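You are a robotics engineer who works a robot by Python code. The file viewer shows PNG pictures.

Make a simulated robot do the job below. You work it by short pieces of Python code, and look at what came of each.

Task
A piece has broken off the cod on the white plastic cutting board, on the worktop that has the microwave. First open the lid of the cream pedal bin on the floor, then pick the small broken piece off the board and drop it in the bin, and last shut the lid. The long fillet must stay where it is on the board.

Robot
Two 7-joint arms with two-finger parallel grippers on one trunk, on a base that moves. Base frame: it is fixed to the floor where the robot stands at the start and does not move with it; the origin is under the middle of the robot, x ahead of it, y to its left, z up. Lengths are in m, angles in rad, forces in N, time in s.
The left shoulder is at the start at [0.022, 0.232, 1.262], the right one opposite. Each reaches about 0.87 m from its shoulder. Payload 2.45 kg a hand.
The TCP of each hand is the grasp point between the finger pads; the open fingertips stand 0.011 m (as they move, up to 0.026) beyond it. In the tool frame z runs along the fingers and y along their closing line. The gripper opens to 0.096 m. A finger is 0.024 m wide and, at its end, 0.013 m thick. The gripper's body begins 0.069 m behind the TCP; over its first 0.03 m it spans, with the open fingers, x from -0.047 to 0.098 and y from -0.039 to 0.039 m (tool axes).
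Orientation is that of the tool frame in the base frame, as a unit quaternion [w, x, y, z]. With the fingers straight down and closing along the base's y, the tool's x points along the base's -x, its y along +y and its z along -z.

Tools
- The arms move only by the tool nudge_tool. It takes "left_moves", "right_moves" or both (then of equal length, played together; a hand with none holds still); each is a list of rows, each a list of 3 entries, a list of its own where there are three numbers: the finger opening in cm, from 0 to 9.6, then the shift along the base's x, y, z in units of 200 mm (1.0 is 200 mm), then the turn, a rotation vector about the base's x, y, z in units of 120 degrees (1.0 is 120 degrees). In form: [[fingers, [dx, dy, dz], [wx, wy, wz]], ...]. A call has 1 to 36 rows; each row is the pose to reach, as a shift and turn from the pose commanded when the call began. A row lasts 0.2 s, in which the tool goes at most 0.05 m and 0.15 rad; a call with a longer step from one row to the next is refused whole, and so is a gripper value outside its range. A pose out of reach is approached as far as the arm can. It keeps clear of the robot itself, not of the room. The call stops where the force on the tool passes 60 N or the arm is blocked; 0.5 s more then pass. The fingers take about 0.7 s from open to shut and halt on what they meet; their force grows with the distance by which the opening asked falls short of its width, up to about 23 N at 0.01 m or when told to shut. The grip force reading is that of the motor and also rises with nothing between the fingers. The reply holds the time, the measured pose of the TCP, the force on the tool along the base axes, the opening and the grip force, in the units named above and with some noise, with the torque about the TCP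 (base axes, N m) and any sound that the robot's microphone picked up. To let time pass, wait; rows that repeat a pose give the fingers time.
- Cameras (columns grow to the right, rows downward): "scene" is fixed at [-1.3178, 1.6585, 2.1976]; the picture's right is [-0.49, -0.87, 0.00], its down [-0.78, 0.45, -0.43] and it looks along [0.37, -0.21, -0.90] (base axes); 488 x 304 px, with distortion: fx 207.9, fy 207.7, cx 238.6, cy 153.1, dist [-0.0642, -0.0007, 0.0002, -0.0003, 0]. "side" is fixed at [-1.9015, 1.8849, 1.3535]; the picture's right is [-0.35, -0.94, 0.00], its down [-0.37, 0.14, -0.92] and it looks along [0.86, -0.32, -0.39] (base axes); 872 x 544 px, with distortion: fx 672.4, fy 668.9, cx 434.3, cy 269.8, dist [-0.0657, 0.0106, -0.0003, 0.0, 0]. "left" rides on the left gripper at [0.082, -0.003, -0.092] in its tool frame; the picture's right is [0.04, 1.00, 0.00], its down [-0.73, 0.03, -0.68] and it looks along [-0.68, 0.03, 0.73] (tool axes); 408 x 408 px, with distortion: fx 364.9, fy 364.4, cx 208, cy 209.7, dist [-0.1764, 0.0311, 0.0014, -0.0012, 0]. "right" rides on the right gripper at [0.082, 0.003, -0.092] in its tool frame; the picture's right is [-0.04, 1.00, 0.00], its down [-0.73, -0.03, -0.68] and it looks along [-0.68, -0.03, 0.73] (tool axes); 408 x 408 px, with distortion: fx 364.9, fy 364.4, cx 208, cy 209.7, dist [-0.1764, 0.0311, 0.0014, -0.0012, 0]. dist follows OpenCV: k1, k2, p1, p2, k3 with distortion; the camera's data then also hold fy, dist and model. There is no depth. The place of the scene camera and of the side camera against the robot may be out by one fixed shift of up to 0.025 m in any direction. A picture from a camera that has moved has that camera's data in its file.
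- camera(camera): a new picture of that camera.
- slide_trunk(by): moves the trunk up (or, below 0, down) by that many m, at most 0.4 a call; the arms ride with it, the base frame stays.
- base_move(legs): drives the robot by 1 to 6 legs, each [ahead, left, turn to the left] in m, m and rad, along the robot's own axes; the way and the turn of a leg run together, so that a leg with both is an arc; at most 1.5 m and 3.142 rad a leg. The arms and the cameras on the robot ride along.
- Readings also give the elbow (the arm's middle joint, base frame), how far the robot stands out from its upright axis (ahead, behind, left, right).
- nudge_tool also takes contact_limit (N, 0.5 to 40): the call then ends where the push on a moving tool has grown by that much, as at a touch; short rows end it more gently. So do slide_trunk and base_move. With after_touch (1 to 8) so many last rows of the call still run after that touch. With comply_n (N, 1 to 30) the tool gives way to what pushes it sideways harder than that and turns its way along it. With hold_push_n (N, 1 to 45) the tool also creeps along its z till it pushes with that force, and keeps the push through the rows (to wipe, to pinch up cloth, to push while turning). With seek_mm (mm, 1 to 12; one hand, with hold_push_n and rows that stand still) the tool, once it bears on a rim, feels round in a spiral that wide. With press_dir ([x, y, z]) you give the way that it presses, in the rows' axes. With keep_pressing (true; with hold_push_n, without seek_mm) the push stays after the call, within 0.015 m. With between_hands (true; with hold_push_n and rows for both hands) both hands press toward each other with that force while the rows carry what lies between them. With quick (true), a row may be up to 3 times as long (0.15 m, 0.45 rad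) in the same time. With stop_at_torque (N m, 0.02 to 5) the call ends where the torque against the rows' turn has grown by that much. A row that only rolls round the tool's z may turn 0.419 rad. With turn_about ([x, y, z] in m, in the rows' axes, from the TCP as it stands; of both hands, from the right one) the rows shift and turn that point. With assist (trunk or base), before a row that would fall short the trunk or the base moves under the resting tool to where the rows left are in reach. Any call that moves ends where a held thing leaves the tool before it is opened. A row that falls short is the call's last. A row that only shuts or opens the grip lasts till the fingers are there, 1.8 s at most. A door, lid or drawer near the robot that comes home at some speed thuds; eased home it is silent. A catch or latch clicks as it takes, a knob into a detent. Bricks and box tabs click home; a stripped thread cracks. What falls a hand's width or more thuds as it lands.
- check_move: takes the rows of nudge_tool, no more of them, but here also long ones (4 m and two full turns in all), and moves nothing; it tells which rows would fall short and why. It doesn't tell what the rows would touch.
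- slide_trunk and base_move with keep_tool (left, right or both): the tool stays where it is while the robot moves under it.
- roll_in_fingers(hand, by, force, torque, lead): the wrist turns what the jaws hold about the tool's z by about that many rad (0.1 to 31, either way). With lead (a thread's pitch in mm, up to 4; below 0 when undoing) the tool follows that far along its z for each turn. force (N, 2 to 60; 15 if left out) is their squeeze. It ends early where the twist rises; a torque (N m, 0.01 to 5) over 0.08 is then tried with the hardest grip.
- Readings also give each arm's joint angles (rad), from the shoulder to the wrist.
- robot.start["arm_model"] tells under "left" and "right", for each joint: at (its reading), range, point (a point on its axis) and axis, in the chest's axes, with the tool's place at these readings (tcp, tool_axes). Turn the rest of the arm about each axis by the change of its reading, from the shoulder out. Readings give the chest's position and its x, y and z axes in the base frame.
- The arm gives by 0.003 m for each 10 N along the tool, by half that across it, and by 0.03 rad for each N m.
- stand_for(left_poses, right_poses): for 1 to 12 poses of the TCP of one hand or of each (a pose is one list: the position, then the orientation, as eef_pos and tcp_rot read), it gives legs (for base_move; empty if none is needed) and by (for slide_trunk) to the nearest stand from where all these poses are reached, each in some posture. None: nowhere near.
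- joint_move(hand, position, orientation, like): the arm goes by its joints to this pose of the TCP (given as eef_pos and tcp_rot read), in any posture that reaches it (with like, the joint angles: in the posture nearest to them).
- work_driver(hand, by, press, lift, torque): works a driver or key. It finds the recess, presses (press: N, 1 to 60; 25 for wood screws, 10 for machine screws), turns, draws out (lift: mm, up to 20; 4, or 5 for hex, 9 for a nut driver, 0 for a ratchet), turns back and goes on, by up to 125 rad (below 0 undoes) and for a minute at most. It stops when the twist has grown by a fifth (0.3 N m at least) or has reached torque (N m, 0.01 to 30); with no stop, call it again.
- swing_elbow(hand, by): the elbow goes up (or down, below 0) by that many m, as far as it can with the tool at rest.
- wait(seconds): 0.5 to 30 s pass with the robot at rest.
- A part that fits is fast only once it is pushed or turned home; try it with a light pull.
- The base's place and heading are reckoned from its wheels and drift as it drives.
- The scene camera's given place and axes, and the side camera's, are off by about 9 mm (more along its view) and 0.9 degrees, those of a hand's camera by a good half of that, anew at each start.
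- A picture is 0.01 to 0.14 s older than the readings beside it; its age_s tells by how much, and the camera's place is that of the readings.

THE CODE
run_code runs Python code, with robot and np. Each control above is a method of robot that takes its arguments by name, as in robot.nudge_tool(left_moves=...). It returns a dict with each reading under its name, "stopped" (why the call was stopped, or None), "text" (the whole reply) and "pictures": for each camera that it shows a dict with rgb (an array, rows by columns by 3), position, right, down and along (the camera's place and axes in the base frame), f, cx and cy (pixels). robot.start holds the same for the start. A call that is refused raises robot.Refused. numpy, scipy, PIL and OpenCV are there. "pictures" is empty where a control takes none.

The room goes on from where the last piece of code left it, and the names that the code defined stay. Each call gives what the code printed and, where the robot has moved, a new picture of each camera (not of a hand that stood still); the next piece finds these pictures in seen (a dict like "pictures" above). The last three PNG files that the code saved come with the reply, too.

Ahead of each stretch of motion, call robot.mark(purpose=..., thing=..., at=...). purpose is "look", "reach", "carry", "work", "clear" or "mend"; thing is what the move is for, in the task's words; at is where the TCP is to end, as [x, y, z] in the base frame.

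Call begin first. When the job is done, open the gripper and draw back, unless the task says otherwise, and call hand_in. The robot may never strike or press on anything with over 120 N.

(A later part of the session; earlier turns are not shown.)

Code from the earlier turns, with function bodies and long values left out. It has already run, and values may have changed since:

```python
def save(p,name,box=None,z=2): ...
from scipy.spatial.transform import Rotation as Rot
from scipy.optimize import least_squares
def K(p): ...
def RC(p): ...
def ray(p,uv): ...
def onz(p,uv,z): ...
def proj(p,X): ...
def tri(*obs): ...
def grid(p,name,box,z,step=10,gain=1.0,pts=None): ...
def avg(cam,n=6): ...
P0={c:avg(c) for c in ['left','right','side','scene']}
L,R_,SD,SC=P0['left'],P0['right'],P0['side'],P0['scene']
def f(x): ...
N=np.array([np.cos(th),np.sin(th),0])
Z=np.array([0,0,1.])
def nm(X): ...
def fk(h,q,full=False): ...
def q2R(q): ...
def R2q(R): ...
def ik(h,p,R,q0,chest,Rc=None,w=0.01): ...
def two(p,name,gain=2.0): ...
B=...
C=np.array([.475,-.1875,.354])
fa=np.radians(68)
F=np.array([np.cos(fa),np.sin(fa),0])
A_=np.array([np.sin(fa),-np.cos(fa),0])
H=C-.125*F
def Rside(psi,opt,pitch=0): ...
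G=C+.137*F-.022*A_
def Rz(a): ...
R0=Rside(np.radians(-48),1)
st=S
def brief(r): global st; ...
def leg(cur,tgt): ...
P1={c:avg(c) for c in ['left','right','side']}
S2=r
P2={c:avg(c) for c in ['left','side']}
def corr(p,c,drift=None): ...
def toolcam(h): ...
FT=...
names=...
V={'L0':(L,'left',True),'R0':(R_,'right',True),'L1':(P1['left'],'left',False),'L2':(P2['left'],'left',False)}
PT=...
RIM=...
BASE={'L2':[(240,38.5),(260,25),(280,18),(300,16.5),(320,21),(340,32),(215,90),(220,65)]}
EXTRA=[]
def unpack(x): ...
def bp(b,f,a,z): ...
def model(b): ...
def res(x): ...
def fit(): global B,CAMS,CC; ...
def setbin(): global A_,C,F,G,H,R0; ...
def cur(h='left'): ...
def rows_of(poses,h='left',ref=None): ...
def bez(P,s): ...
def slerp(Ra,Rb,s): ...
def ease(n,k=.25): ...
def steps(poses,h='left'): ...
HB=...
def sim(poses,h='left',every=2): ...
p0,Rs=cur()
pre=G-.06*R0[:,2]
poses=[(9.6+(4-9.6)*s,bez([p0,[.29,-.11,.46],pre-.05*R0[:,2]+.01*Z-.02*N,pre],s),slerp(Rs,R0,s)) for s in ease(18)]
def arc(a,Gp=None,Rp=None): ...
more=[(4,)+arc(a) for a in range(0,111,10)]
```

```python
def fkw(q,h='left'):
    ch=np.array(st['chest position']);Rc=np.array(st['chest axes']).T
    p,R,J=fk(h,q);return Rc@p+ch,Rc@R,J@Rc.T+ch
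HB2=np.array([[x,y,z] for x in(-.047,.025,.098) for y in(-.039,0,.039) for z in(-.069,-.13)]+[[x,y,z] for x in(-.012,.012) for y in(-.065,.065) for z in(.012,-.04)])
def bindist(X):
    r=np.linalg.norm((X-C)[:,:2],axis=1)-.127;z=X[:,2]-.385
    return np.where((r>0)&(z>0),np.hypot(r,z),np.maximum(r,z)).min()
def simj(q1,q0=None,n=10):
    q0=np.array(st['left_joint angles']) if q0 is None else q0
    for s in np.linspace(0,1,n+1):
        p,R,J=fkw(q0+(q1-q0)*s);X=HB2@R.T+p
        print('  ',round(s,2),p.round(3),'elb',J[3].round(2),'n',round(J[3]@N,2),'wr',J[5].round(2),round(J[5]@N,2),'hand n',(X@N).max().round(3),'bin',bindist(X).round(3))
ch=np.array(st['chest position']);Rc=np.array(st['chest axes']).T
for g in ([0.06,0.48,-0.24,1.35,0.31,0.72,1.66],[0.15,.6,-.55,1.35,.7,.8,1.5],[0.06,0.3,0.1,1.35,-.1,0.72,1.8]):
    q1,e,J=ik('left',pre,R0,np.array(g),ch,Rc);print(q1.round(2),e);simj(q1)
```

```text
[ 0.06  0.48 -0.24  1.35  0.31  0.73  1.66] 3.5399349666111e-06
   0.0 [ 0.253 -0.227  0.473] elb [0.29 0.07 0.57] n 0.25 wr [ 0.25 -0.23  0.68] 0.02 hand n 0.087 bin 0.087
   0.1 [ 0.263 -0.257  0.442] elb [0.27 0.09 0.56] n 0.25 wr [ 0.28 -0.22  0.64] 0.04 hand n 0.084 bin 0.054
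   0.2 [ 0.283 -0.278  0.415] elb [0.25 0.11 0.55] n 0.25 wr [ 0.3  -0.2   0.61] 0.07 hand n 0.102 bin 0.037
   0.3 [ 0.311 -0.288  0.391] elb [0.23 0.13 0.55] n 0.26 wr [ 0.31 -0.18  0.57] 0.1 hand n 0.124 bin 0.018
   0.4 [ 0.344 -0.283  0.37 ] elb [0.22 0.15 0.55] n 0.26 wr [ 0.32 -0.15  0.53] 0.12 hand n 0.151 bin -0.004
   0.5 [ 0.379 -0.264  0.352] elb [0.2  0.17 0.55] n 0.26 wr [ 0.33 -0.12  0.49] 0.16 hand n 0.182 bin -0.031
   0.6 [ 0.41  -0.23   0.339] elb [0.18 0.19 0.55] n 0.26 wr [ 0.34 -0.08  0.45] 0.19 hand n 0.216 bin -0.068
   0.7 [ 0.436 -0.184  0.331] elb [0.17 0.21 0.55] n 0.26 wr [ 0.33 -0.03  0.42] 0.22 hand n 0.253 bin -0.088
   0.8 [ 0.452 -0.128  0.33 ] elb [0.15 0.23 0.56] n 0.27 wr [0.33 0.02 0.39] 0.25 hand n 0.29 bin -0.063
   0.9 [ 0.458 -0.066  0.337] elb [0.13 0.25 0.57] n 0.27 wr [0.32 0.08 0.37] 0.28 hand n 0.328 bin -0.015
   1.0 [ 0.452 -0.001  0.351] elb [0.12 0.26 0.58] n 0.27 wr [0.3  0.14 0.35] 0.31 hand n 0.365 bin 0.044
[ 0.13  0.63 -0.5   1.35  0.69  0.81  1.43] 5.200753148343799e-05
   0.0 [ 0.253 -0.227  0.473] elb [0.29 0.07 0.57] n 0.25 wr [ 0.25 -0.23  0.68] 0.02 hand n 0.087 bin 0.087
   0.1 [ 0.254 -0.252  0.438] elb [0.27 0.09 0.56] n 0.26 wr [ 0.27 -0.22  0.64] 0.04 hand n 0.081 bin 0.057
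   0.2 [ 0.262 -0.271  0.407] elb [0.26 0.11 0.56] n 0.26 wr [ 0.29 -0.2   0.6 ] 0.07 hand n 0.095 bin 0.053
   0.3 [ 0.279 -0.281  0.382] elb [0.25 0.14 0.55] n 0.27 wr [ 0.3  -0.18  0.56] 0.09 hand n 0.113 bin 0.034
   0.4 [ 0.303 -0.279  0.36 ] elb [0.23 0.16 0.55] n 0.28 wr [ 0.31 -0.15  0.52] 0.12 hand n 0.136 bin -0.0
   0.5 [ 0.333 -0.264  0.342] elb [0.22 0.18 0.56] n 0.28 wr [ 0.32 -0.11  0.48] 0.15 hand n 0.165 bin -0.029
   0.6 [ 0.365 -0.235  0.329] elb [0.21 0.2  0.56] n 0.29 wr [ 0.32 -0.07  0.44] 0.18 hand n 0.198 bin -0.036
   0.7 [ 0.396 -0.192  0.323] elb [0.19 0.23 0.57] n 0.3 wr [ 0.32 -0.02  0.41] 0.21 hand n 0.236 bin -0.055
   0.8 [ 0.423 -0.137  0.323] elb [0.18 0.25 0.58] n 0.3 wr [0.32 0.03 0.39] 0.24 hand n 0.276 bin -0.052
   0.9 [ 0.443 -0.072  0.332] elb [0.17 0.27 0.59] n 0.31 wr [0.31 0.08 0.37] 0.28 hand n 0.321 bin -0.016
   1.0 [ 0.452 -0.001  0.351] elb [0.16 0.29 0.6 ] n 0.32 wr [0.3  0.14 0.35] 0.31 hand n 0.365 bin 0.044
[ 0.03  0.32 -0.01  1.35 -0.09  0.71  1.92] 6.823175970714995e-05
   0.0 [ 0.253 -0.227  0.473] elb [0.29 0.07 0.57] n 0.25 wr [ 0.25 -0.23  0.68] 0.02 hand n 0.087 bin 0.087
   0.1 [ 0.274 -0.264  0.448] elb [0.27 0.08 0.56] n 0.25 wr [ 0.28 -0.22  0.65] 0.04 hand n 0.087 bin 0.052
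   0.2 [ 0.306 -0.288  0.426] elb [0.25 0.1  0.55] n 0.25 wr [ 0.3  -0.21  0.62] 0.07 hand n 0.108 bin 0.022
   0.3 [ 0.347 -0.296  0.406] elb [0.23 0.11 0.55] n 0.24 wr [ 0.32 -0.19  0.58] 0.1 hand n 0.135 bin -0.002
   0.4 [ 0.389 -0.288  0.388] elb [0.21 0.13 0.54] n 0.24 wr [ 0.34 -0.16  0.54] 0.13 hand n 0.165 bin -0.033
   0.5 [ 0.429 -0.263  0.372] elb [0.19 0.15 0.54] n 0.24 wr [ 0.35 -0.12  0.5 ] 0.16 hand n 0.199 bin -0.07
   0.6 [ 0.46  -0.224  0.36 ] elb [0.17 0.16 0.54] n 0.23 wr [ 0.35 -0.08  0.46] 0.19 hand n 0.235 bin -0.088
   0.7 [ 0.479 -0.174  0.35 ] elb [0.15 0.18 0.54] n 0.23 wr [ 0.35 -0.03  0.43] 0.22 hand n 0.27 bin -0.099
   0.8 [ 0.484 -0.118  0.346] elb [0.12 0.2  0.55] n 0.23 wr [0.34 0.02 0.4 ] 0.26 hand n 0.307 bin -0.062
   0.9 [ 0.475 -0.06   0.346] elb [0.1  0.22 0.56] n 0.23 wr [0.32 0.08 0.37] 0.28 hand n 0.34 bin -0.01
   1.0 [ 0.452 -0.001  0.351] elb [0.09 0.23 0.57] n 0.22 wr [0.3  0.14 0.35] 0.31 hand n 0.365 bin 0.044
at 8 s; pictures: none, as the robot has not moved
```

```python
def jac(h,q):
    p,R,J=fk(h,q);Jm=np.zeros((6,7))
    for i in range(7):
        d=q.copy();d[i]+=1e-5;p2,R2,_=fk(h,d);W=R2@R.T
        Jm[:,i]=np.r_[p2-p,.5*(W[2,1]-W[1,2]),.5*(W[0,2]-W[2,0]),.5*(W[1,0]-W[0,1])]/1e-5
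    return Jm
def evalp(poses):
    q=np.array(st['left_joint angles']);ch=np.array(st['chest position']);Rc=np.array(st['chest axes']).T;en=[];bd=[];hn=[];ee=[];wr=[]
    for g,p,R in poses:
        q,e,J=ik('left',p,R,q,ch,Rc);X=HB2@R.T+p;en.append(J[3]@N);bd.append(bindist(X));hn.append((X@N).max());ee.append(e);wr.append(np.linalg.norm(J[5][:2]-st['robot x, y, heading'][:2]))
    return np.round([max(en),en[-1],min(bd),max(hn),max(ee),min(wr)],3),q.round(2)
# swing (direction of the fingers) and roll timed apart
zs,ze=Rs[:,2],R0[:,2];sw=np.cross(zs,ze);sw=sw/np.linalg.norm(sw)*np.arccos(zs@ze)
roll=Rot.from_matrix((Rot.from_rotvec(sw).as_matrix()@Rs).T@R0).as_rotvec()[2];print(np.degrees(roll))
def ori(a,b): return Rot.from_rotvec(sw*a).as_matrix()@Rs@Rz(roll*b)
for kind in('slerp','split'):
  for c1 in([.29,-.11,.46],[.27,-.17,.38],[.33,-.15,.46]):
    for k in(0,.5):
        ps=[(4,bez([p0,c1,pre-.05*R0[:,2]+.01*Z-.02*N,pre],s),slerp(Rs,R0,s+k*s*(1-s)) if kind=='slerp' else ori(s+k*s*(1-s),s)) for s in np.linspace(0,1,13)[1:]]
        print(kind,c1,k,*evalp(ps))
```

```text
-78.01249340114258
slerp [0.29, -0.11, 0.46] 0 [0.391 0.272 0.044 0.367 0.    0.356] [ 0.06  0.48 -0.24  1.35  0.33  0.73  1.65]
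slerp [0.29, -0.11, 0.46] 0.5 [0.371 0.257 0.044 0.365 0.    0.343] [ 0.04  0.43 -0.17  1.35  0.2   0.71  1.73]
slerp [0.27, -0.17, 0.38] 0 [0.369 0.266 0.029 0.366 0.    0.349] [ 0.05  0.46 -0.22  1.35  0.28  0.72  1.68]
slerp [0.27, -0.17, 0.38] 0.5 [0.347 0.252 0.038 0.365 0.    0.334] [ 0.04  0.42 -0.15  1.35  0.16  0.71  1.76]
slerp [0.33, -0.15, 0.46] 0 [0.381 0.281 0.03  0.367 0.    0.372] [ 0.07  0.51 -0.29  1.35  0.41  0.74  1.6 ]
slerp [0.33, -0.15, 0.46] 0.5 [0.362 0.266 0.027 0.365 0.    0.36 ] [ 0.05  0.46 -0.21  1.35  0.28  0.72  1.68]
split [0.29, -0.11, 0.46] 0 [0.388 0.172 0.039 0.365 0.001 0.32 ] [ 0.05  0.13  0.23  1.35 -0.53  0.77  2.2 ]
split [0.29, -0.11, 0.46] 0.5 [0.388 0.143 0.044 0.365 0.012 0.3  ] [ 0.09  0.03  0.37  1.35 -0.77  0.84  2.33]
split [0.27, -0.17, 0.38] 0 [0.367 0.166 0.018 0.365 0.001 0.312] [ 0.06  0.11  0.26  1.35 -0.58  0.78  2.23]
split [0.27, -0.17, 0.38] 0.5 [0.368 0.144 0.026 0.365 0.015 0.29 ] [ 0.09  0.03  0.37  1.35 -0.76  0.84  2.33]
split [0.33, -0.15, 0.46] 0 [0.378 0.185 0.036 0.365 0.001 0.338] [ 0.04  0.18  0.17  1.35 -0.43  0.74  2.14]
split [0.33, -0.15, 0.46] 0.5 [0.378 0.159 0.038 0.365 0.002 0.316] [ 0.07  0.09  0.29  1.35 -0.64  0.8   2.26]
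at 8 s; pictures: none, as the robot has not moved
```

```python
for c1 in([.25,-.2,.36],[.26,-.17,.34],[.28,-.2,.40]):
  for c2 in(pre-.05*R0[:,2]-.02*N,pre-.05*R0[:,2]-.06*N):
    for k in(.7,1.0):
        ps=[(4,bez([p0,c1,c2,pre],s),slerp(Rs,R0,s+k*s*(1-s))) for s in np.linspace(0,1,13)[1:]]
        print(c1,c2.round(2),k,*evalp(ps))
```

```text
[0.25, -0.2, 0.36] [0.4  0.02 0.35] 0.7 [0.326 0.243 0.032 0.365 0.    0.32 ] [ 0.04  0.38 -0.1   1.35  0.08  0.7   1.81]
[0.25, -0.2, 0.36] [0.4  0.02 0.35] 1.0 [0.32  0.237 0.037 0.365 0.    0.31 ] [ 0.04  0.36 -0.07  1.35  0.02  0.7   1.85]
[0.25, -0.2, 0.36] [ 0.37 -0.01  0.35] 0.7 [0.322 0.239 0.032 0.365 0.    0.313] [ 0.04  0.37 -0.08  1.35  0.04  0.7   1.83]
[0.25, -0.2, 0.36] [ 0.37 -0.01  0.35] 1.0 [0.316 0.233 0.036 0.365 0.    0.302] [ 0.03  0.35 -0.06  1.35 -0.    0.7   1.86]
[0.26, -0.17, 0.34] [0.4  0.02 0.35] 0.7 [0.333 0.247 0.028 0.365 0.    0.324] [ 0.04  0.4  -0.12  1.35  0.11  0.71  1.79]
[0.26, -0.17, 0.34] [0.4  0.02 0.35] 1.0 [0.326 0.241 0.033 0.365 0.    0.315] [ 0.04  0.38 -0.1   1.35  0.06  0.7   1.82]
[0.26, -0.17, 0.34] [ 0.37 -0.01  0.35] 0.7 [0.329 0.243 0.029 0.365 0.    0.319] [ 0.04  0.38 -0.1   1.35  0.08  0.7   1.81]
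[0.26, -0.17, 0.34] [ 0.37 -0.01  0.35] 1.0 [0.322 0.238 0.034 0.365 0.    0.309] [ 0.04  0.37 -0.08  1.35  0.04  0.7   1.84]
[0.28, -0.2, 0.4] [0.4  0.02 0.35] 0.7 [0.333 0.248 0.031 0.365 0.    0.333] [ 0.04  0.4  -0.13  1.35  0.12  0.71  1.78]
[0.28, -0.2, 0.4] [0.4  0.02 0.35] 1.0 [0.325 0.241 0.029 0.365 0.    0.323] [ 0.04  0.38 -0.1   1.35  0.07  0.7   1.82]
[0.28, -0.2, 0.4] [ 0.37 -0.01  0.35] 0.7 [0.327 0.244 0.033 0.365 0.    0.326] [ 0.04  0.39 -0.11  1.35  0.09  0.71  1.8 ]
[0.28, -0.2, 0.4] [ 0.37 -0.01  0.35] 1.0 [0.321 0.238 0.029 0.365 0.    0.316] [ 0.04  0.37 -0.08  1.35  0.04  0.7   1.84]
at 8 s; pictures: none, as the robot has not moved
```

```python
def sample(fn,s0=0,s1=1,dl=.035,da=.12,k=.2,nmin=3):
    ss=np.linspace(s0,s1,200);P=[fn(s) for s in ss]
    d=np.r_[0,np.cumsum([max(np.linalg.norm(b[1]-a[1])/dl,Rot.from_matrix(b[2]@a[2].T).magnitude()/da,1e-9) for a,b in zip(P[:-1],P[1:])])]
    n=max(nmin,int(np.ceil(d[-1])))
    while np.diff(np.r_[0,ease(n,k)]).max()*d[-1]>1.0: n+=1
    return [fn(s) for s in np.interp(ease(n,k)*d[-1],d,ss)]
def go(poses,**kw):
    r=robot.nudge_tool(left_moves=rows_of(poses),**kw);brief(r)
    p,R=cur();print('  err',(p-poses[-1][1]).round(4),Rot.from_matrix(R@poses[-1][2].T).as_rotvec().round(3));return r
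pa,Ra_=cur()
path1=lambda s:(9.6+(4-9.6)*s,bez([pa,[.25,-.19,.37],pre-.05*R0[:,2]-.04*N,pre],s),slerp(Ra_,R0,s+.8*s*(1-s)))
print(robot.check_move(left_moves=rows_of(sample(path1)))['text'])
robot.mark(purpose='reach',thing='lid of the cream pedal bin',at=G.tolist())
poses=sample(path1,0,.3,k=.1);sim(poses)
r=go(poses)
```

```text
every row is in reach
0 [ 0.254 -0.227  0.464] [ 0.83  0.3  -1.01  2.1   0.48 -1.94  1.22] 0.0 elb [0.28 0.08 0.56] n 0.26 wr n 0.03 hand n 0.082 r 0.154
2 [ 0.256 -0.216  0.446] [ 0.7   0.41 -0.98  2.18  0.36 -1.7   1.28] 0.0 elb [0.26 0.14 0.56] n 0.28 wr n 0.06 hand n 0.102 r 0.156
4 [ 0.262 -0.201  0.429] [ 0.54  0.53 -0.93  2.23  0.23 -1.41  1.36] 0.0 elb [0.24 0.2  0.57] n 0.31 wr n 0.09 hand n 0.128 r 0.162
6 [ 0.271 -0.182  0.413] [ 0.37  0.63 -0.86  2.23  0.09 -1.07  1.47] 0.0 elb [0.21 0.25 0.58] n 0.33 wr n 0.12 hand n 0.156 r 0.17
8 [ 0.283 -0.162  0.4  ] [ 0.21  0.68 -0.76  2.19 -0.04 -0.78  1.59] 0.0 elb [0.18 0.28 0.6 ] n 0.33 wr n 0.14 hand n 0.18 r 0.168
stopped: None
  t 10.7
  left_eef_pos [0.2824, -0.1606, 0.4003]
  left_tcp_rot [0.155, 0.005, 0.926, -0.344]
  left_ft_force [-0.9, -0.2, 1.0]
  left_ft_torque [0.01, 0.02, 0.0]
  left_finger_gap 0.0788
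  left_grasp_force 0.0
  left_joint angles [0.248, 0.723, -0.822, 2.199, -0.082, -0.784, 1.67]
  left_elbow [0.1957, 0.2835, 0.6037]
  right_eef_pos [0.0305, -0.4968, 0.3789]
  trunk travel left (down, up) [-0.049, 0.518]
  robot x, y, heading [-0.0866, -0.0567, -0.526]
  stands out [0.447, 0.31, 0.521, 0.602]
  chest position [-0.0025, -0.111, 0.8806]
  extra left joints allow a turn about the tool's z of [6.109, -2.793]
  err [-0.0002  0.0012  0.0001] [-0.001 -0.007  0.   ]
at 11 s; pictures: scene, left, side
```

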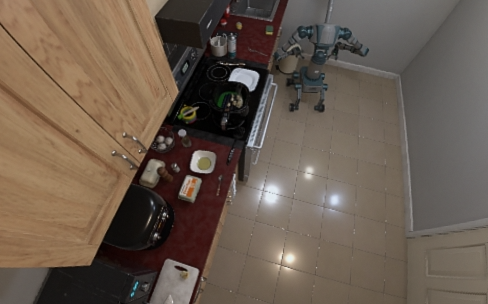

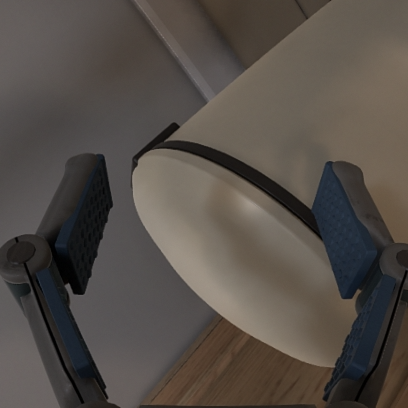

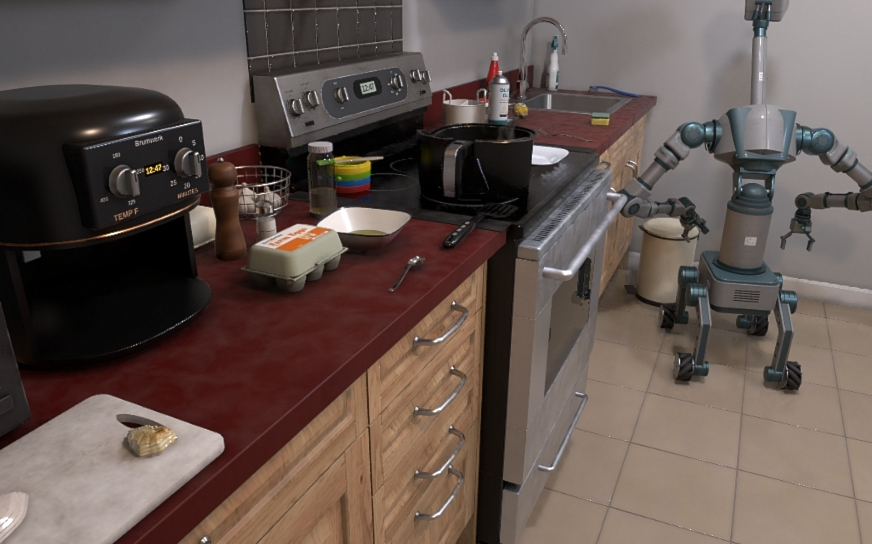

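```python
S3=st;P3={c:avg(c) for c in ['left','side','scene']}
def onn(p,uv,n):
    o,d=ray(p,uv);return o+d*(n-o@N)/(d@N)
# correct the side camera by the two handle mounts known from the left camera
for uv in [(625,165),(628,161),(609,188)]: print(uv,nm(onz(SD,uv,.623)))
for uv in [(266,175),(208,213)]: print(nm(onn(CAMS['L0'],uv,.42)))
print('door corner',nm(tri((CAMS['L0'],(99,147)),(CAMS['R0'],(247.5,191)))[0]), nm(tri((CAMS['L0'],(220,36)),(CAMS['R0'],(392,82)),(CAMS['L1'],(385,26)))[0]))
rest=sample(path1,.3,1,k=.15)
q=np.array(st['left_joint angles']);ch=np.array(st['chest position']);Rc=np.array(st['chest axes']).T
print('now',nm(st['left_elbow']))
for g,p,R in rest:
    q,e,J=ik('left',p,R,q,ch,Rc);print(nm(J[3]).round(3))
grid(P3['side'],'a.png',(590,150,700,250),9,gain=1.4)
grid(P3['scene'],'b.png',(255,20,325,90),12,gain=1.5)
```

```text
(625, 165) [0.421  0.3245 0.623 ]
(628, 161) [0.422  0.4066 0.623 ]
(609, 188) [ 0.4115 -0.0804  0.623 ]
[0.42   0.2941 0.6609]
[0.42   0.3688 0.6601]
door corner [0.4123 0.7358 0.1493] [0.4147 0.3263 0.1508]
now [ 0.3383 -0.065   0.6037]
[ 0.34  -0.072  0.604]
[ 0.33  -0.099  0.609]
[ 0.31  -0.126  0.611]
[ 0.284 -0.148  0.61 ]
[ 0.257 -0.161  0.608]
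[ 0.237 -0.165  0.603]
[ 0.224 -0.162  0.597]
[ 0.217 -0.152  0.589]
[ 0.217 -0.137  0.58 ]
[ 0.22  -0.116  0.57 ]
[ 0.222 -0.106  0.566]
at 11 s; pictures: a.png, b.png
```

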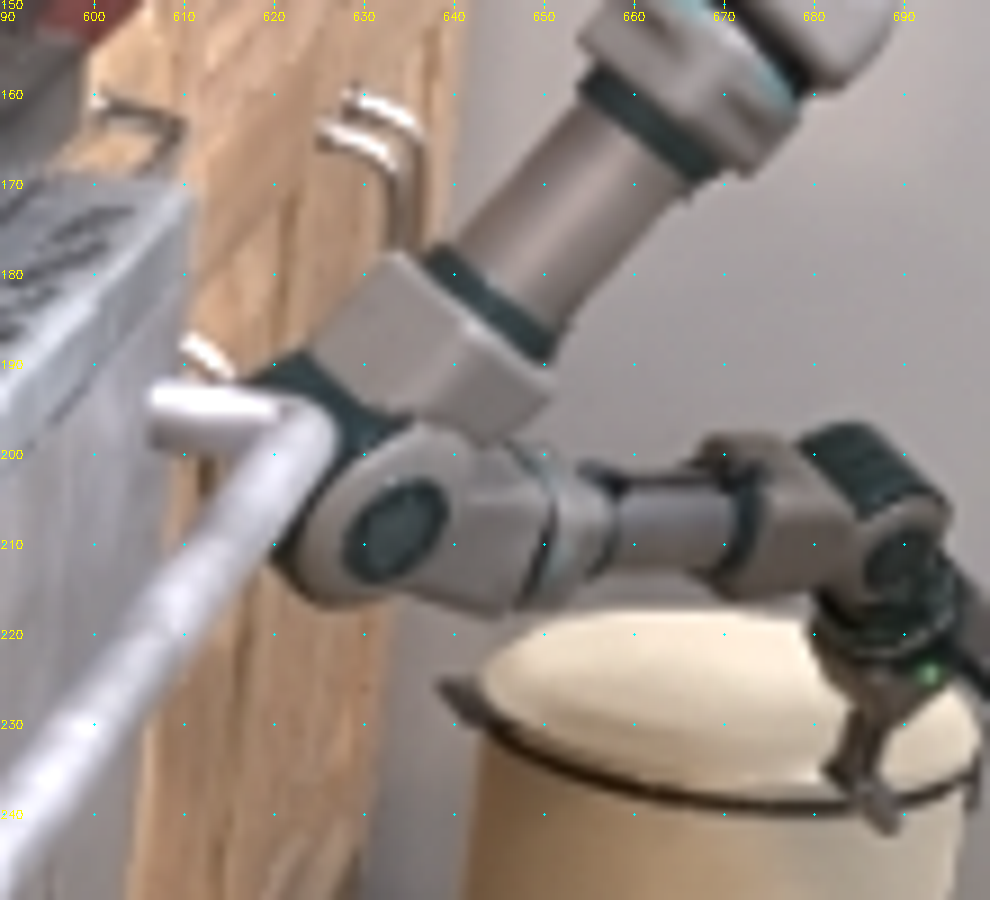

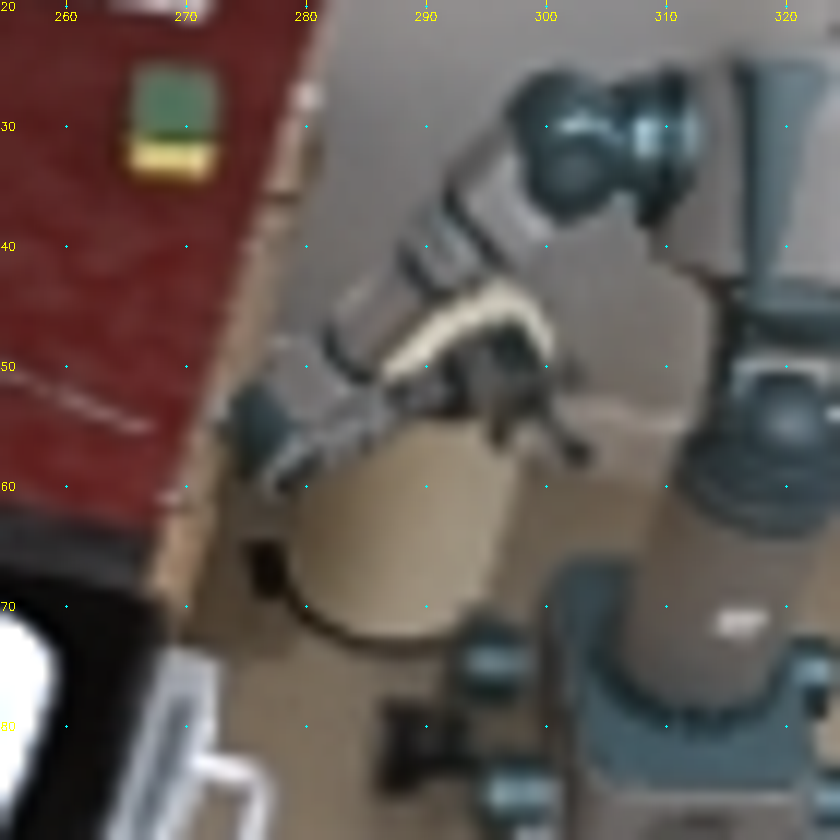

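```python
q=np.array(st['left_joint angles']);hb=np.array([.378,-.122])
for i in range(9):
    n=np.linalg.svd(jac('left',q))[2][-1]
    if fkw(q+.01*n)[2][3]@N>fkw(q)[2][3]@N: n=-n
    q=q+.08*n;E=nm(fkw(q)[2][3]);out=[]
    if i%2==0:
        qq=q.copy()
        for g,p,R in rest:
            qq,e,J=ik('left',p,R,qq,ch,Rc);out.append(np.linalg.norm(nm(J[3])[:2]-hb))
        ee=[]
        qe=qq.round(2)
        for g,p,R in more: qq,e,J=ik('left',p,R,qq,ch,Rc);ee.append(e)
        print(E.round(3),np.linalg.norm(E[:2]-hb).round(3),'then min',min(out).round(3),qe,qq.round(2),max(ee).round(3))
```

```text
[ 0.335 -0.071  0.601] 0.066 then min 0.059 [ 0.03  0.33 -0.04  1.35 -0.05  0.7   1.89] [ 0.64 -0.19 -0.95  1.8  -1.09 -1.44  0.63] 0.0
[ 0.318 -0.085  0.596] 0.07 then min 0.07 [ 0.03  0.38 -0.09  1.35  0.06  0.7   1.82] [ 0.6  -0.22 -0.91  1.8  -1.12 -1.39  0.61] 0.0
[ 0.3   -0.098  0.591] 0.082 then min 0.084 [ 0.04  0.42 -0.15  1.35  0.17  0.71  1.75] [ 0.56 -0.25 -0.88  1.8  -1.16 -1.35  0.59] 0.0
[ 0.28  -0.11   0.587] 0.099 then min 0.102 [ 0.05  0.46 -0.21  1.35  0.27  0.72  1.68] [ 0.52 -0.28 -0.84  1.8  -1.19 -1.3   0.57] 0.0
[ 0.258 -0.12   0.583] 0.12 then min 0.103 [ 0.06  0.5  -0.27  1.35  0.37  0.73  1.62] [ 0.48 -0.32 -0.81  1.8  -1.23 -1.24  0.54] 0.0
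at 11 s; pictures: none, as the robot has not moved
```

```python
robot.mark(purpose='reach',thing='lid of the cream pedal bin',at=G.tolist())
r=robot.swing_elbow(hand='left',by=-0.017);brief(r);print(nm(st['left_elbow']))
if nm(st['left_elbow'])[0]<.305 and r['stopped'] is None:
    r=go(rest);print(nm(st['left_elbow']))
    S4=st;P4={c:avg(c) for c in ['left','side']}
    m=model(B);grid(corr(P4['left'],CC['left']),'a.png',(0,0,408,408),2.5,20,gain=1.8,pts=[m['tn'],m['tfar'],G])
```

```text
stopped: None
  t 11.6
  left_eef_pos [0.2825, -0.1611, 0.4]
  left_tcp_rot [0.153, 0.007, 0.926, -0.346]
  left_ft_force [-0.1, 0.1, -0.5]
  left_ft_torque [-0.01, -0.02, 0.0]
  left_finger_gap 0.0788
  left_grasp_force 0.0
  left_joint angles [0.122, 0.611, -0.651, 2.201, 0.017, -0.78, 1.436]
  left_elbow [0.1515, 0.2817, 0.5906]
  right_eef_pos [0.0305, -0.4968, 0.3788]
  trunk travel left (down, up) [-0.049, 0.518]
  robot x, y, heading [-0.0865, -0.0567, -0.526]
  stands out [0.448, 0.31, 0.492, 0.602]
  chest position [-0.0029, -0.1119, 0.881]
[ 0.3055 -0.0947  0.5906]
at 12 s; pictures: scene, side
```

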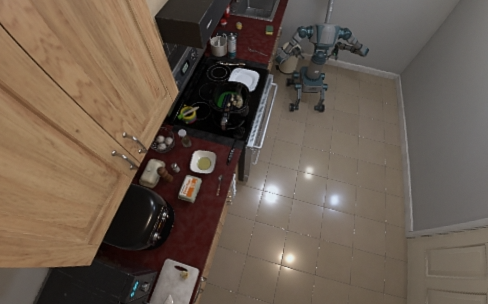

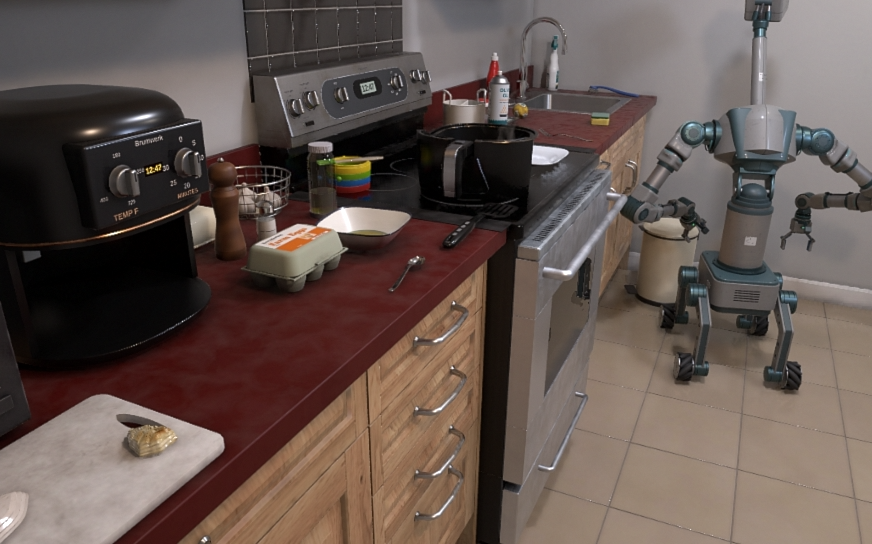

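```python
q=np.array(st['left_joint angles']);out=[]
for g,p,R in rest:
    q,e,J=ik('left',p,R,q,ch,Rc);out.append(np.linalg.norm(nm(J[3])[:2]-hb))
print(np.round(out,3))
if min(out)>.072:
    robot.mark(purpose='reach',thing='lid of the cream pedal bin',at=G.tolist())
    r=go(rest);print(nm(st['left_elbow']))
    S4=st;P4={c:avg(c) for c in ['left','side']}
    m=model(B);grid(corr(P4['left'],CC['left']),'a.png',(0,0,408,408),2.5,20,gain=1.8,pts=[m['tn'],m['tfar'],G])
```

```text
[0.079 0.084 0.097 0.114 0.127 0.136 0.139 0.138 0.134 0.13  0.129]
stopped: None
  t 14.3
  left_eef_pos [0.453, -0.0014, 0.353]
  left_tcp_rot [0.284, -0.289, 0.647, -0.647]
  left_ft_force [0.3, -0.2, -0.8]
  left_ft_torque [-0.01, 0.05, 0.01]
  left_finger_gap 0.0405
  left_grasp_force 0.0
  left_joint angles [0.024, 0.394, -0.106, 1.375, 0.101, 0.695, 1.803]
  left_elbow [0.0958, 0.2496, 0.5728]
  right_eef_pos [0.0306, -0.4965, 0.3789]
  trunk travel left (down, up) [-0.049, 0.518]
  robot x, y, heading [-0.0866, -0.0567, -0.526]
  stands out [0.465, 0.31, 0.428, 0.601]
  chest position [-0.0043, -0.1095, 0.8811]
  extra left joints allow a turn about the tool's z of [5.585, -1.745]
  err [ 0.0009 -0.0003  0.0023] [-0.003  0.006  0.004]
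[ 0.2433 -0.1109  0.5728]
at 14 s; pictures: scene, left, side, a.png
```

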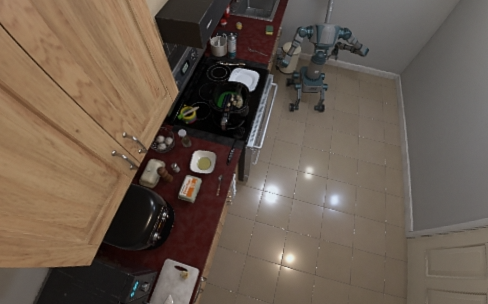

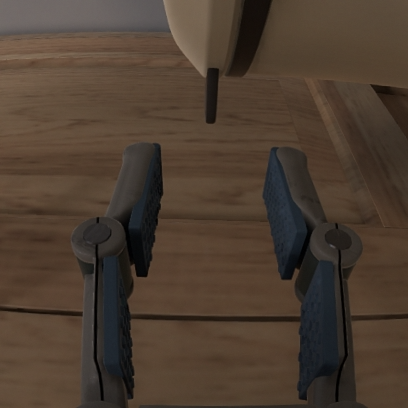

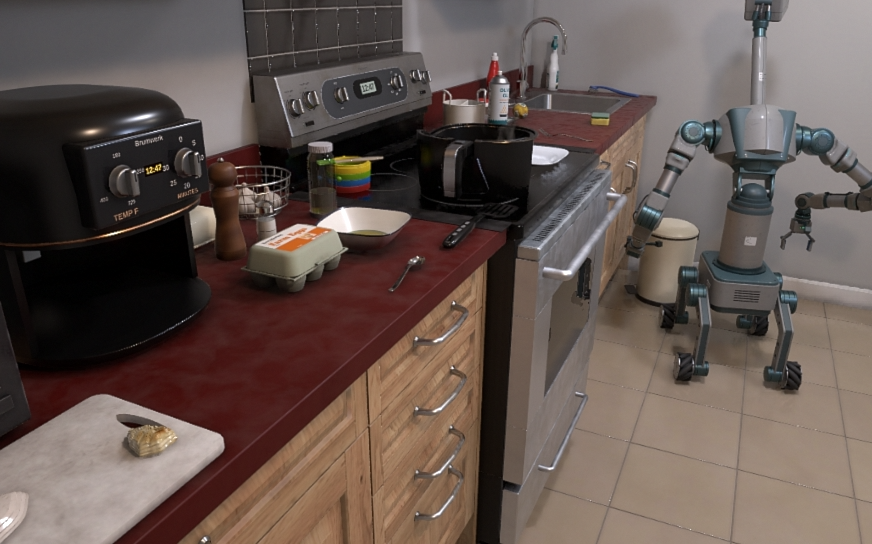

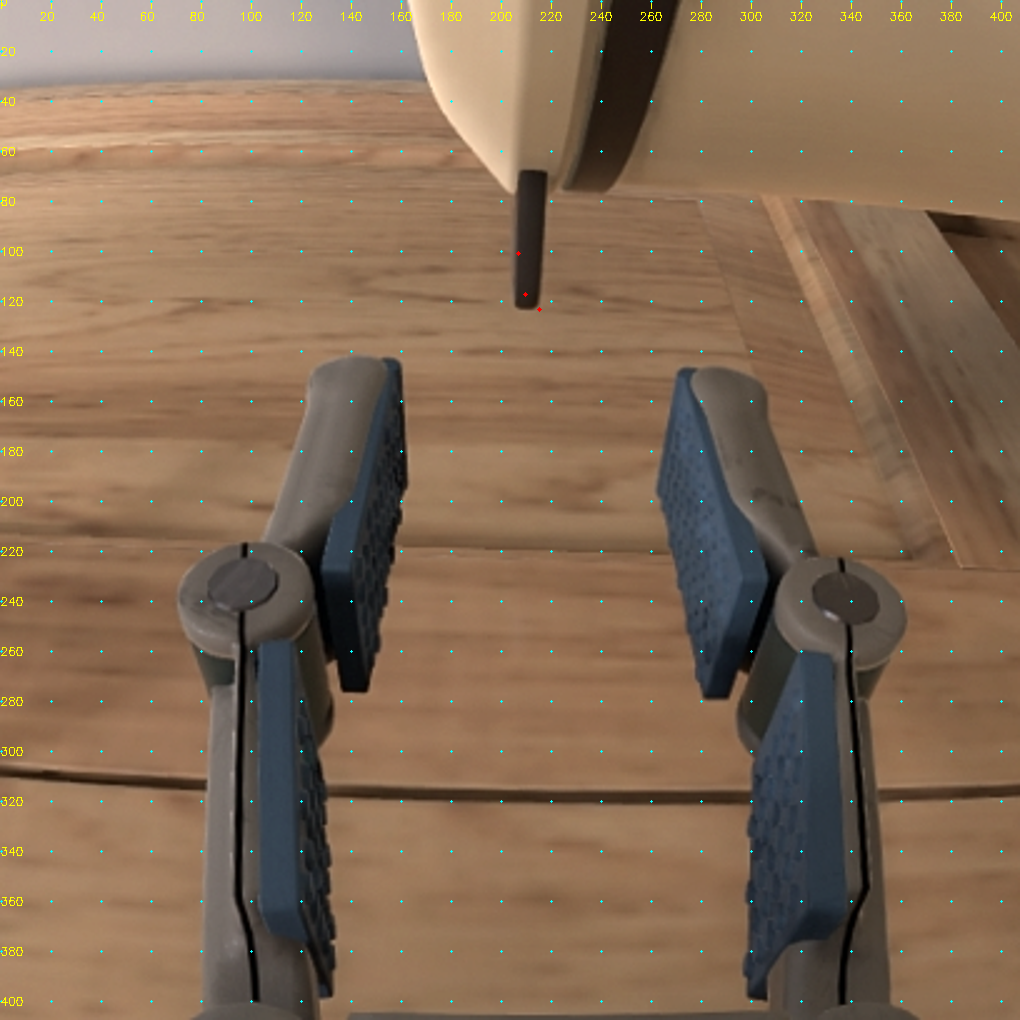

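```python
m=model(B)
grid(P4['left'],'a.png',(150,0,290,140),7,10,gain=2.2)
grid(corr(P3['left'],CC['left']),'b.png',(115,105,235,205),8,10,gain=2.2,pts=[m['hnt'],m['hft'],m['hnb']]+[bp(B,B['r']*np.cos(a),B['r']*np.sin(a),B['zl']) for a in np.radians(np.arange(180,300,10))])
```

```text
at 14 s; pictures: a.png, b.png
```

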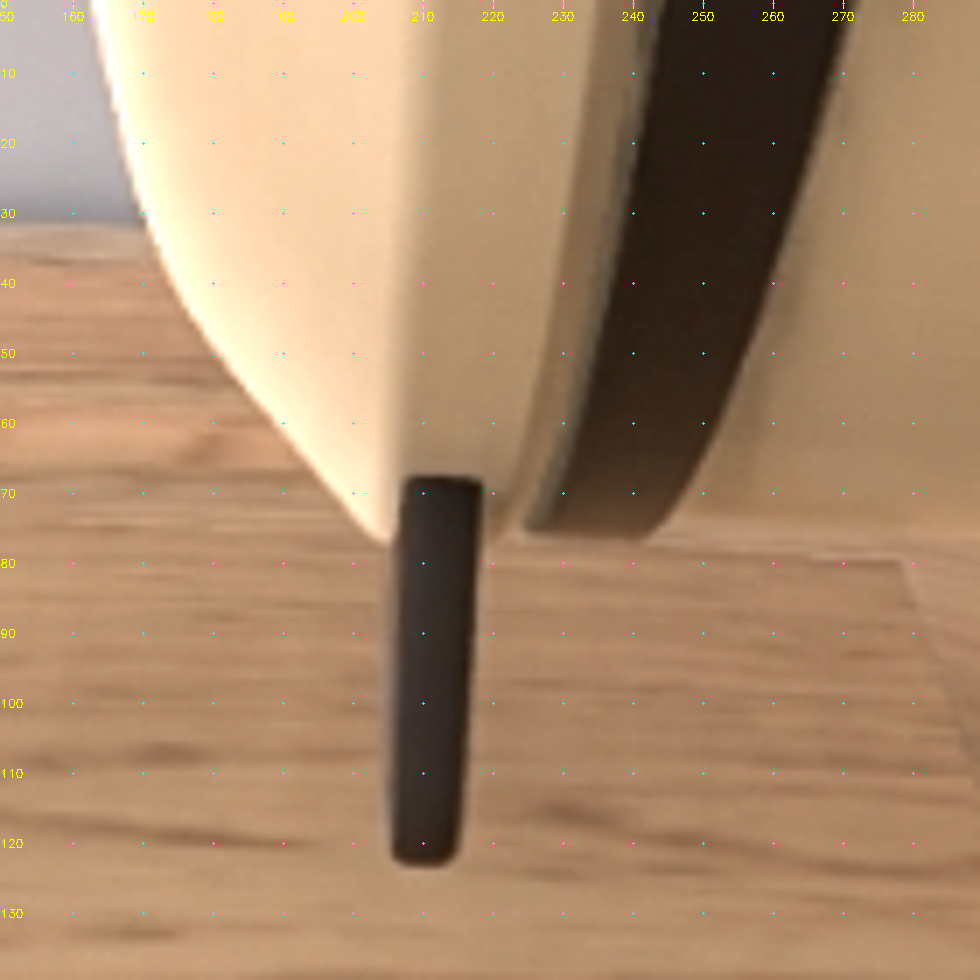

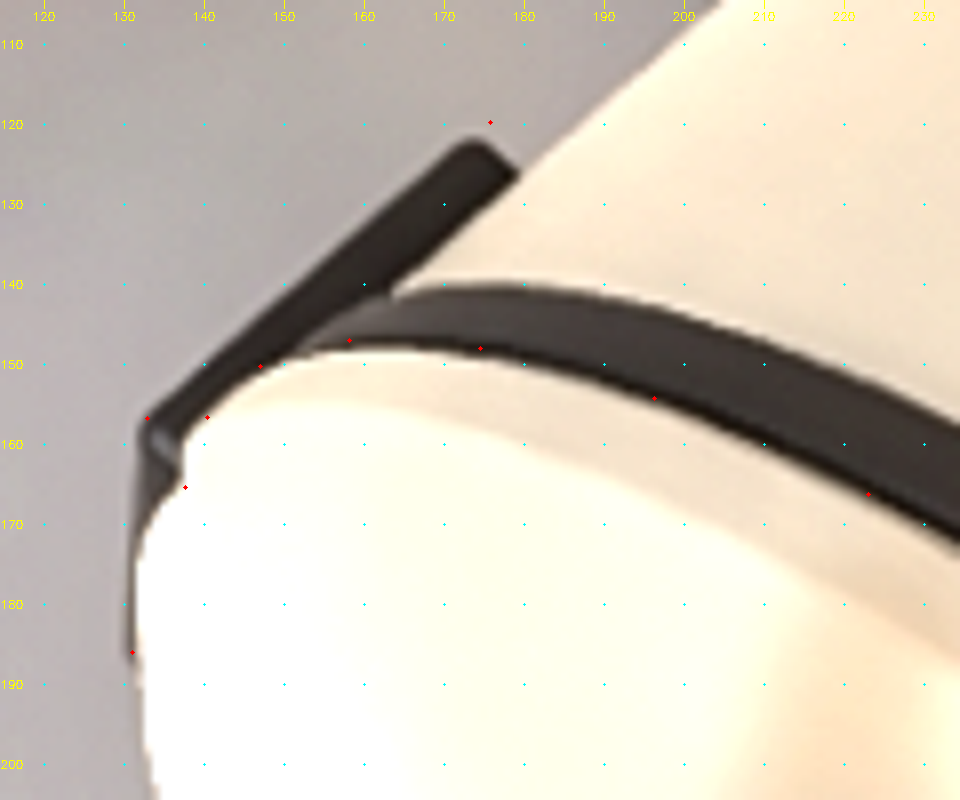

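```python
V['L3']=(P3['left'],'left',False);V['L4']=(P4['left'],'left',False)
PT+=[('L3','hnb',(174,120.7)),('L3','hnt',(131.7,157.7)),('L3','hft',(130,187.5)),('L4','tn',(205.5,125))]
RIM['L3']=[(147,150.7),(160,147.7),(180,150),(200,156.5),(220,165.3),(233,172)]
def ex4(b,cams):
    o,d=ray(cams['L4'],(212,77));d=d[:2]/np.linalg.norm(d[:2]);v=np.array([b['cx'],b['cy']])-o[:2]
    return [(abs(d[0]*v[1]-d[1]*v[0])-b['r'])/.0005]+list((proj(cams['L4'],bp(b,np.sqrt(b['r']**2-b['tw']**2),-b['tw'],b['tz']))[0]-(207.3,67.5))/1.5)
EXTRA.append(ex4);fit()
tc=corr(toolcam('left'),CC['left'])
def ony(p,uv,y):
    o,d=ray(p,uv);return o+d*(y-o[1])/d[1]
def onx(p,uv,x):
    o,d=ray(p,uv);return o+d*(x-o[0])/d[0]
print('tips',onx(tc,(160,143),.0117),onx(tc,(270.5,147),.0117),onx(tc,(162.5,194),-.0117),onx(tc,(262,197),-.0117))
c4=corr(P4['left'],CC['left']);print('pose noise',CAMS['L4']['position']-c4['position'])
m=model(B);dist=np.linalg.norm(m['tn']-c4['position'])
for uv in[(205.5,120),(215,120)]: o,d=ray(c4,uv);print(o+d*dist,m['tn'])
```

```text
{'cx': (0.4657, 0.0024), 'cy': (-0.1861, 0.0012), 'an': (1.1819, 0.0057), 'r': (0.1245, 0.0006), 'zl': (0.3493, 0.0018), 'rb': (0.1229, 0.0013), 'hf': (-0.1234, 0.0007), 'hw': (0.0338, 0.0006), 'ht': (0.3584, 0.0015), 'hb': (0.3107, 0.0018), 'tf': (0.1441, 0.0008), 'tw': (0.0341, 0.0006), 'tz': (0.3549, 0.001), 'fz': (0.0101, 0.0013), 'fw': (0.0117, 0.0003), 'fb': (-0.0324, 0.0014)} 67.71833377840589
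{'left': array([-0.0034, -0.0042,  0.0019,  0.    ,  0.006 ,  0.0006]), 'right': array([ 0.0011, -0.0059,  0.0038,  0.012 ,  0.0054, -0.0003])} [-0.001   0.0005 -0.0012] rms 0.6098704662928516 2.0057399960813362
tips [ 0.0117 -0.0202  0.0246] [0.0117 0.0201 0.0246] [-0.0117 -0.02    0.0236] [-0.0117  0.0201  0.0236]
pose noise [-0.0001 -0.0006 -0.0002]
[ 0.4885 -0.041   0.3552] [ 0.4888 -0.0398  0.3549]
[ 0.4883 -0.0411  0.3511] [ 0.4888 -0.0398  0.3549]
at 14 s; pictures: none, as the robot has not moved
```

```python
setbin();G=G.copy();G[2]=.3525;G=G-.001*R0[:,2];H=C-.122*F+Z*.352;print(G,H)
pa,Ra_=cur()
poses=[(4-2*s,pa+(G-pa)*s,slerp(Ra_,R0,s)) for s in ease(6,.4)]+[(0.9,G,R0)]
robot.mark(purpose='reach',thing='lid of the cream pedal bin',at=G.tolist())
r=go(poses);print(nm(st['left_elbow']))
S5=st;P5={c:avg(c) for c in ['left']}
m=model(B);grid(corr(P5['left'],CC['left']),'a.png',(110,50,310,300),4,10,gain=2.2,pts=[m['tn'],m['tfar']])
```

```text
[ 0.4957 -0.0382  0.3525] [ 0.4195 -0.299   0.352 ]
stopped: None
  t 16.4
  left_eef_pos [0.4945, -0.0383, 0.3512]
  left_tcp_rot [-0.286, 0.284, -0.646, 0.648]
  left_ft_force [-0.7, -0.7, 2.6]
  left_ft_torque [-0.02, -0.08, -0.02]
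  left_finger_gap 0.0096
  left_grasp_force 1.4
  left_joint angles [0.171, 0.379, -0.15, 1.293, 0.096, 0.644, 1.801]
  left_elbow [0.1301, 0.2242, 0.5576]
  right_eef_pos [0.0304, -0.4967, 0.379]
  trunk travel left (down, up) [-0.049, 0.518]
  robot x, y, heading [-0.0865, -0.0568, -0.526]
  stands out [0.521, 0.31, 0.421, 0.602]
  chest position [-0.0043, -0.1098, 0.8812]
  extra left joints allow a turn about the tool's z of [5.411, -1.745]
  err [-0.0012 -0.0001 -0.0013] [-0.001 -0.004 -0.003]
[ 0.2499 -0.0687  0.5576]
at 16 s; pictures: scene, left, side, a.png
```

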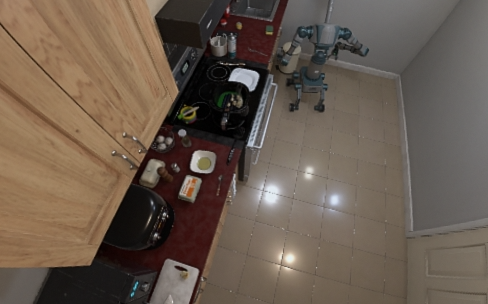

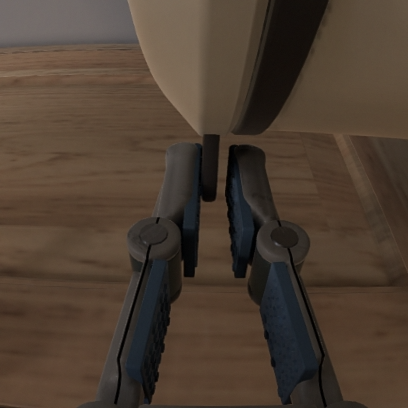

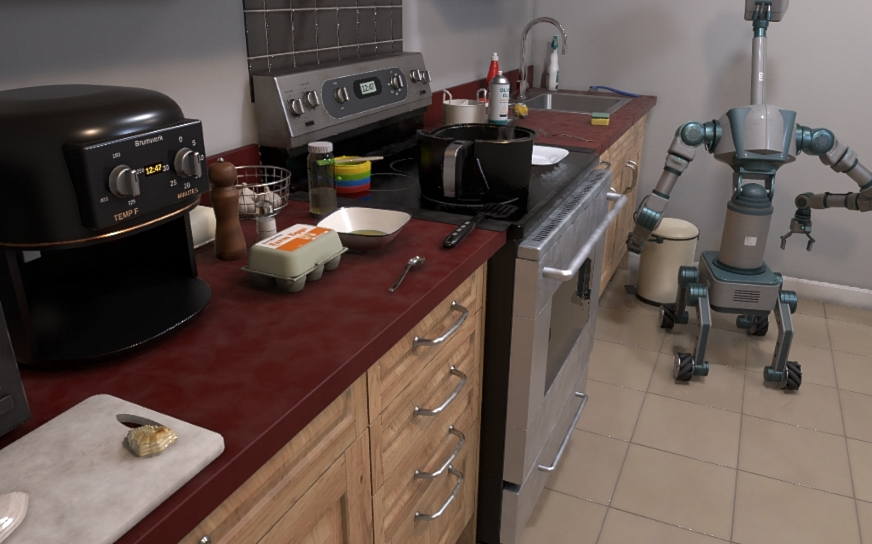

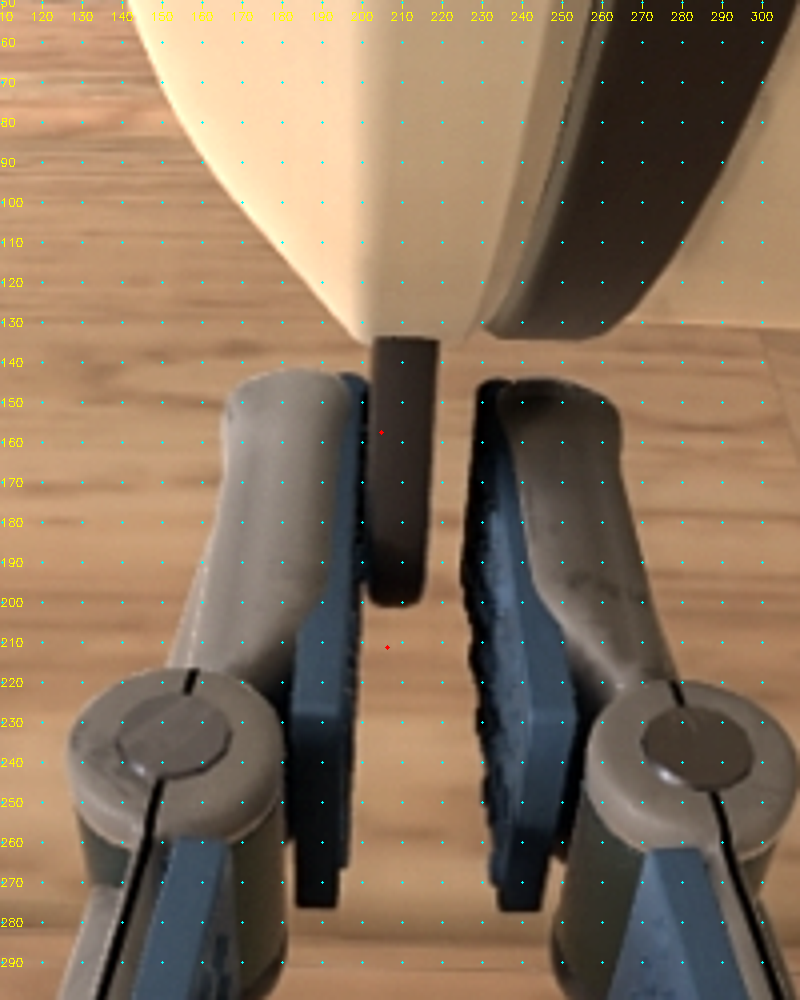

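```python
robot.mark(purpose='work',thing='lid of the cream pedal bin',at=arc(95)[0].tolist())
poses=[(0.9,)+arc(40*s) for s in ease(10,.3)];print(steps(poses))
r=go(poses);print(nm(st['left_elbow']))
S6=st;P6={c:avg(c) for c in ['left','side']}
grid(P6['left'],'a.png',(110,50,310,300),4,10,gain=2.2)
grid(P6['side'],'b.png',(605,160,725,315),6,gain=1.3)
```

```text
(np.float64(0.025), 0.092)
stopped: None
  t 18.9
  left_eef_pos [0.4708, -0.0968, 0.5253]
  left_tcp_rot [0.444, -0.095, 0.775, -0.44]
  left_ft_force [-0.8, 1.4, -0.8]
  left_ft_torque [0.0, -0.01, -0.03]
  left_finger_gap 0.0092
  left_grasp_force 0.3
  left_joint angles [-0.009, 0.391, -0.087, 2.196, -0.201, -0.339, 1.417]
  left_elbow [0.0866, 0.2552, 0.5802]
  right_eef_pos [0.0306, -0.4967, 0.3789]
  trunk travel left (down, up) [-0.049, 0.518]
  robot x, y, heading [-0.0866, -0.0567, -0.526]
  stands out [0.532, 0.31, 0.429, 0.602]
  chest position [-0.0034, -0.11, 0.8801]
  extra left joints allow a turn about the tool's z of [5.76, -2.793]
  err [-0.0008  0.0002 -0.0008] [-0.    -0.001  0.002]
[ 0.2406 -0.1213  0.5802]
at 19 s; pictures: scene, left, side, a.png, b.png
```

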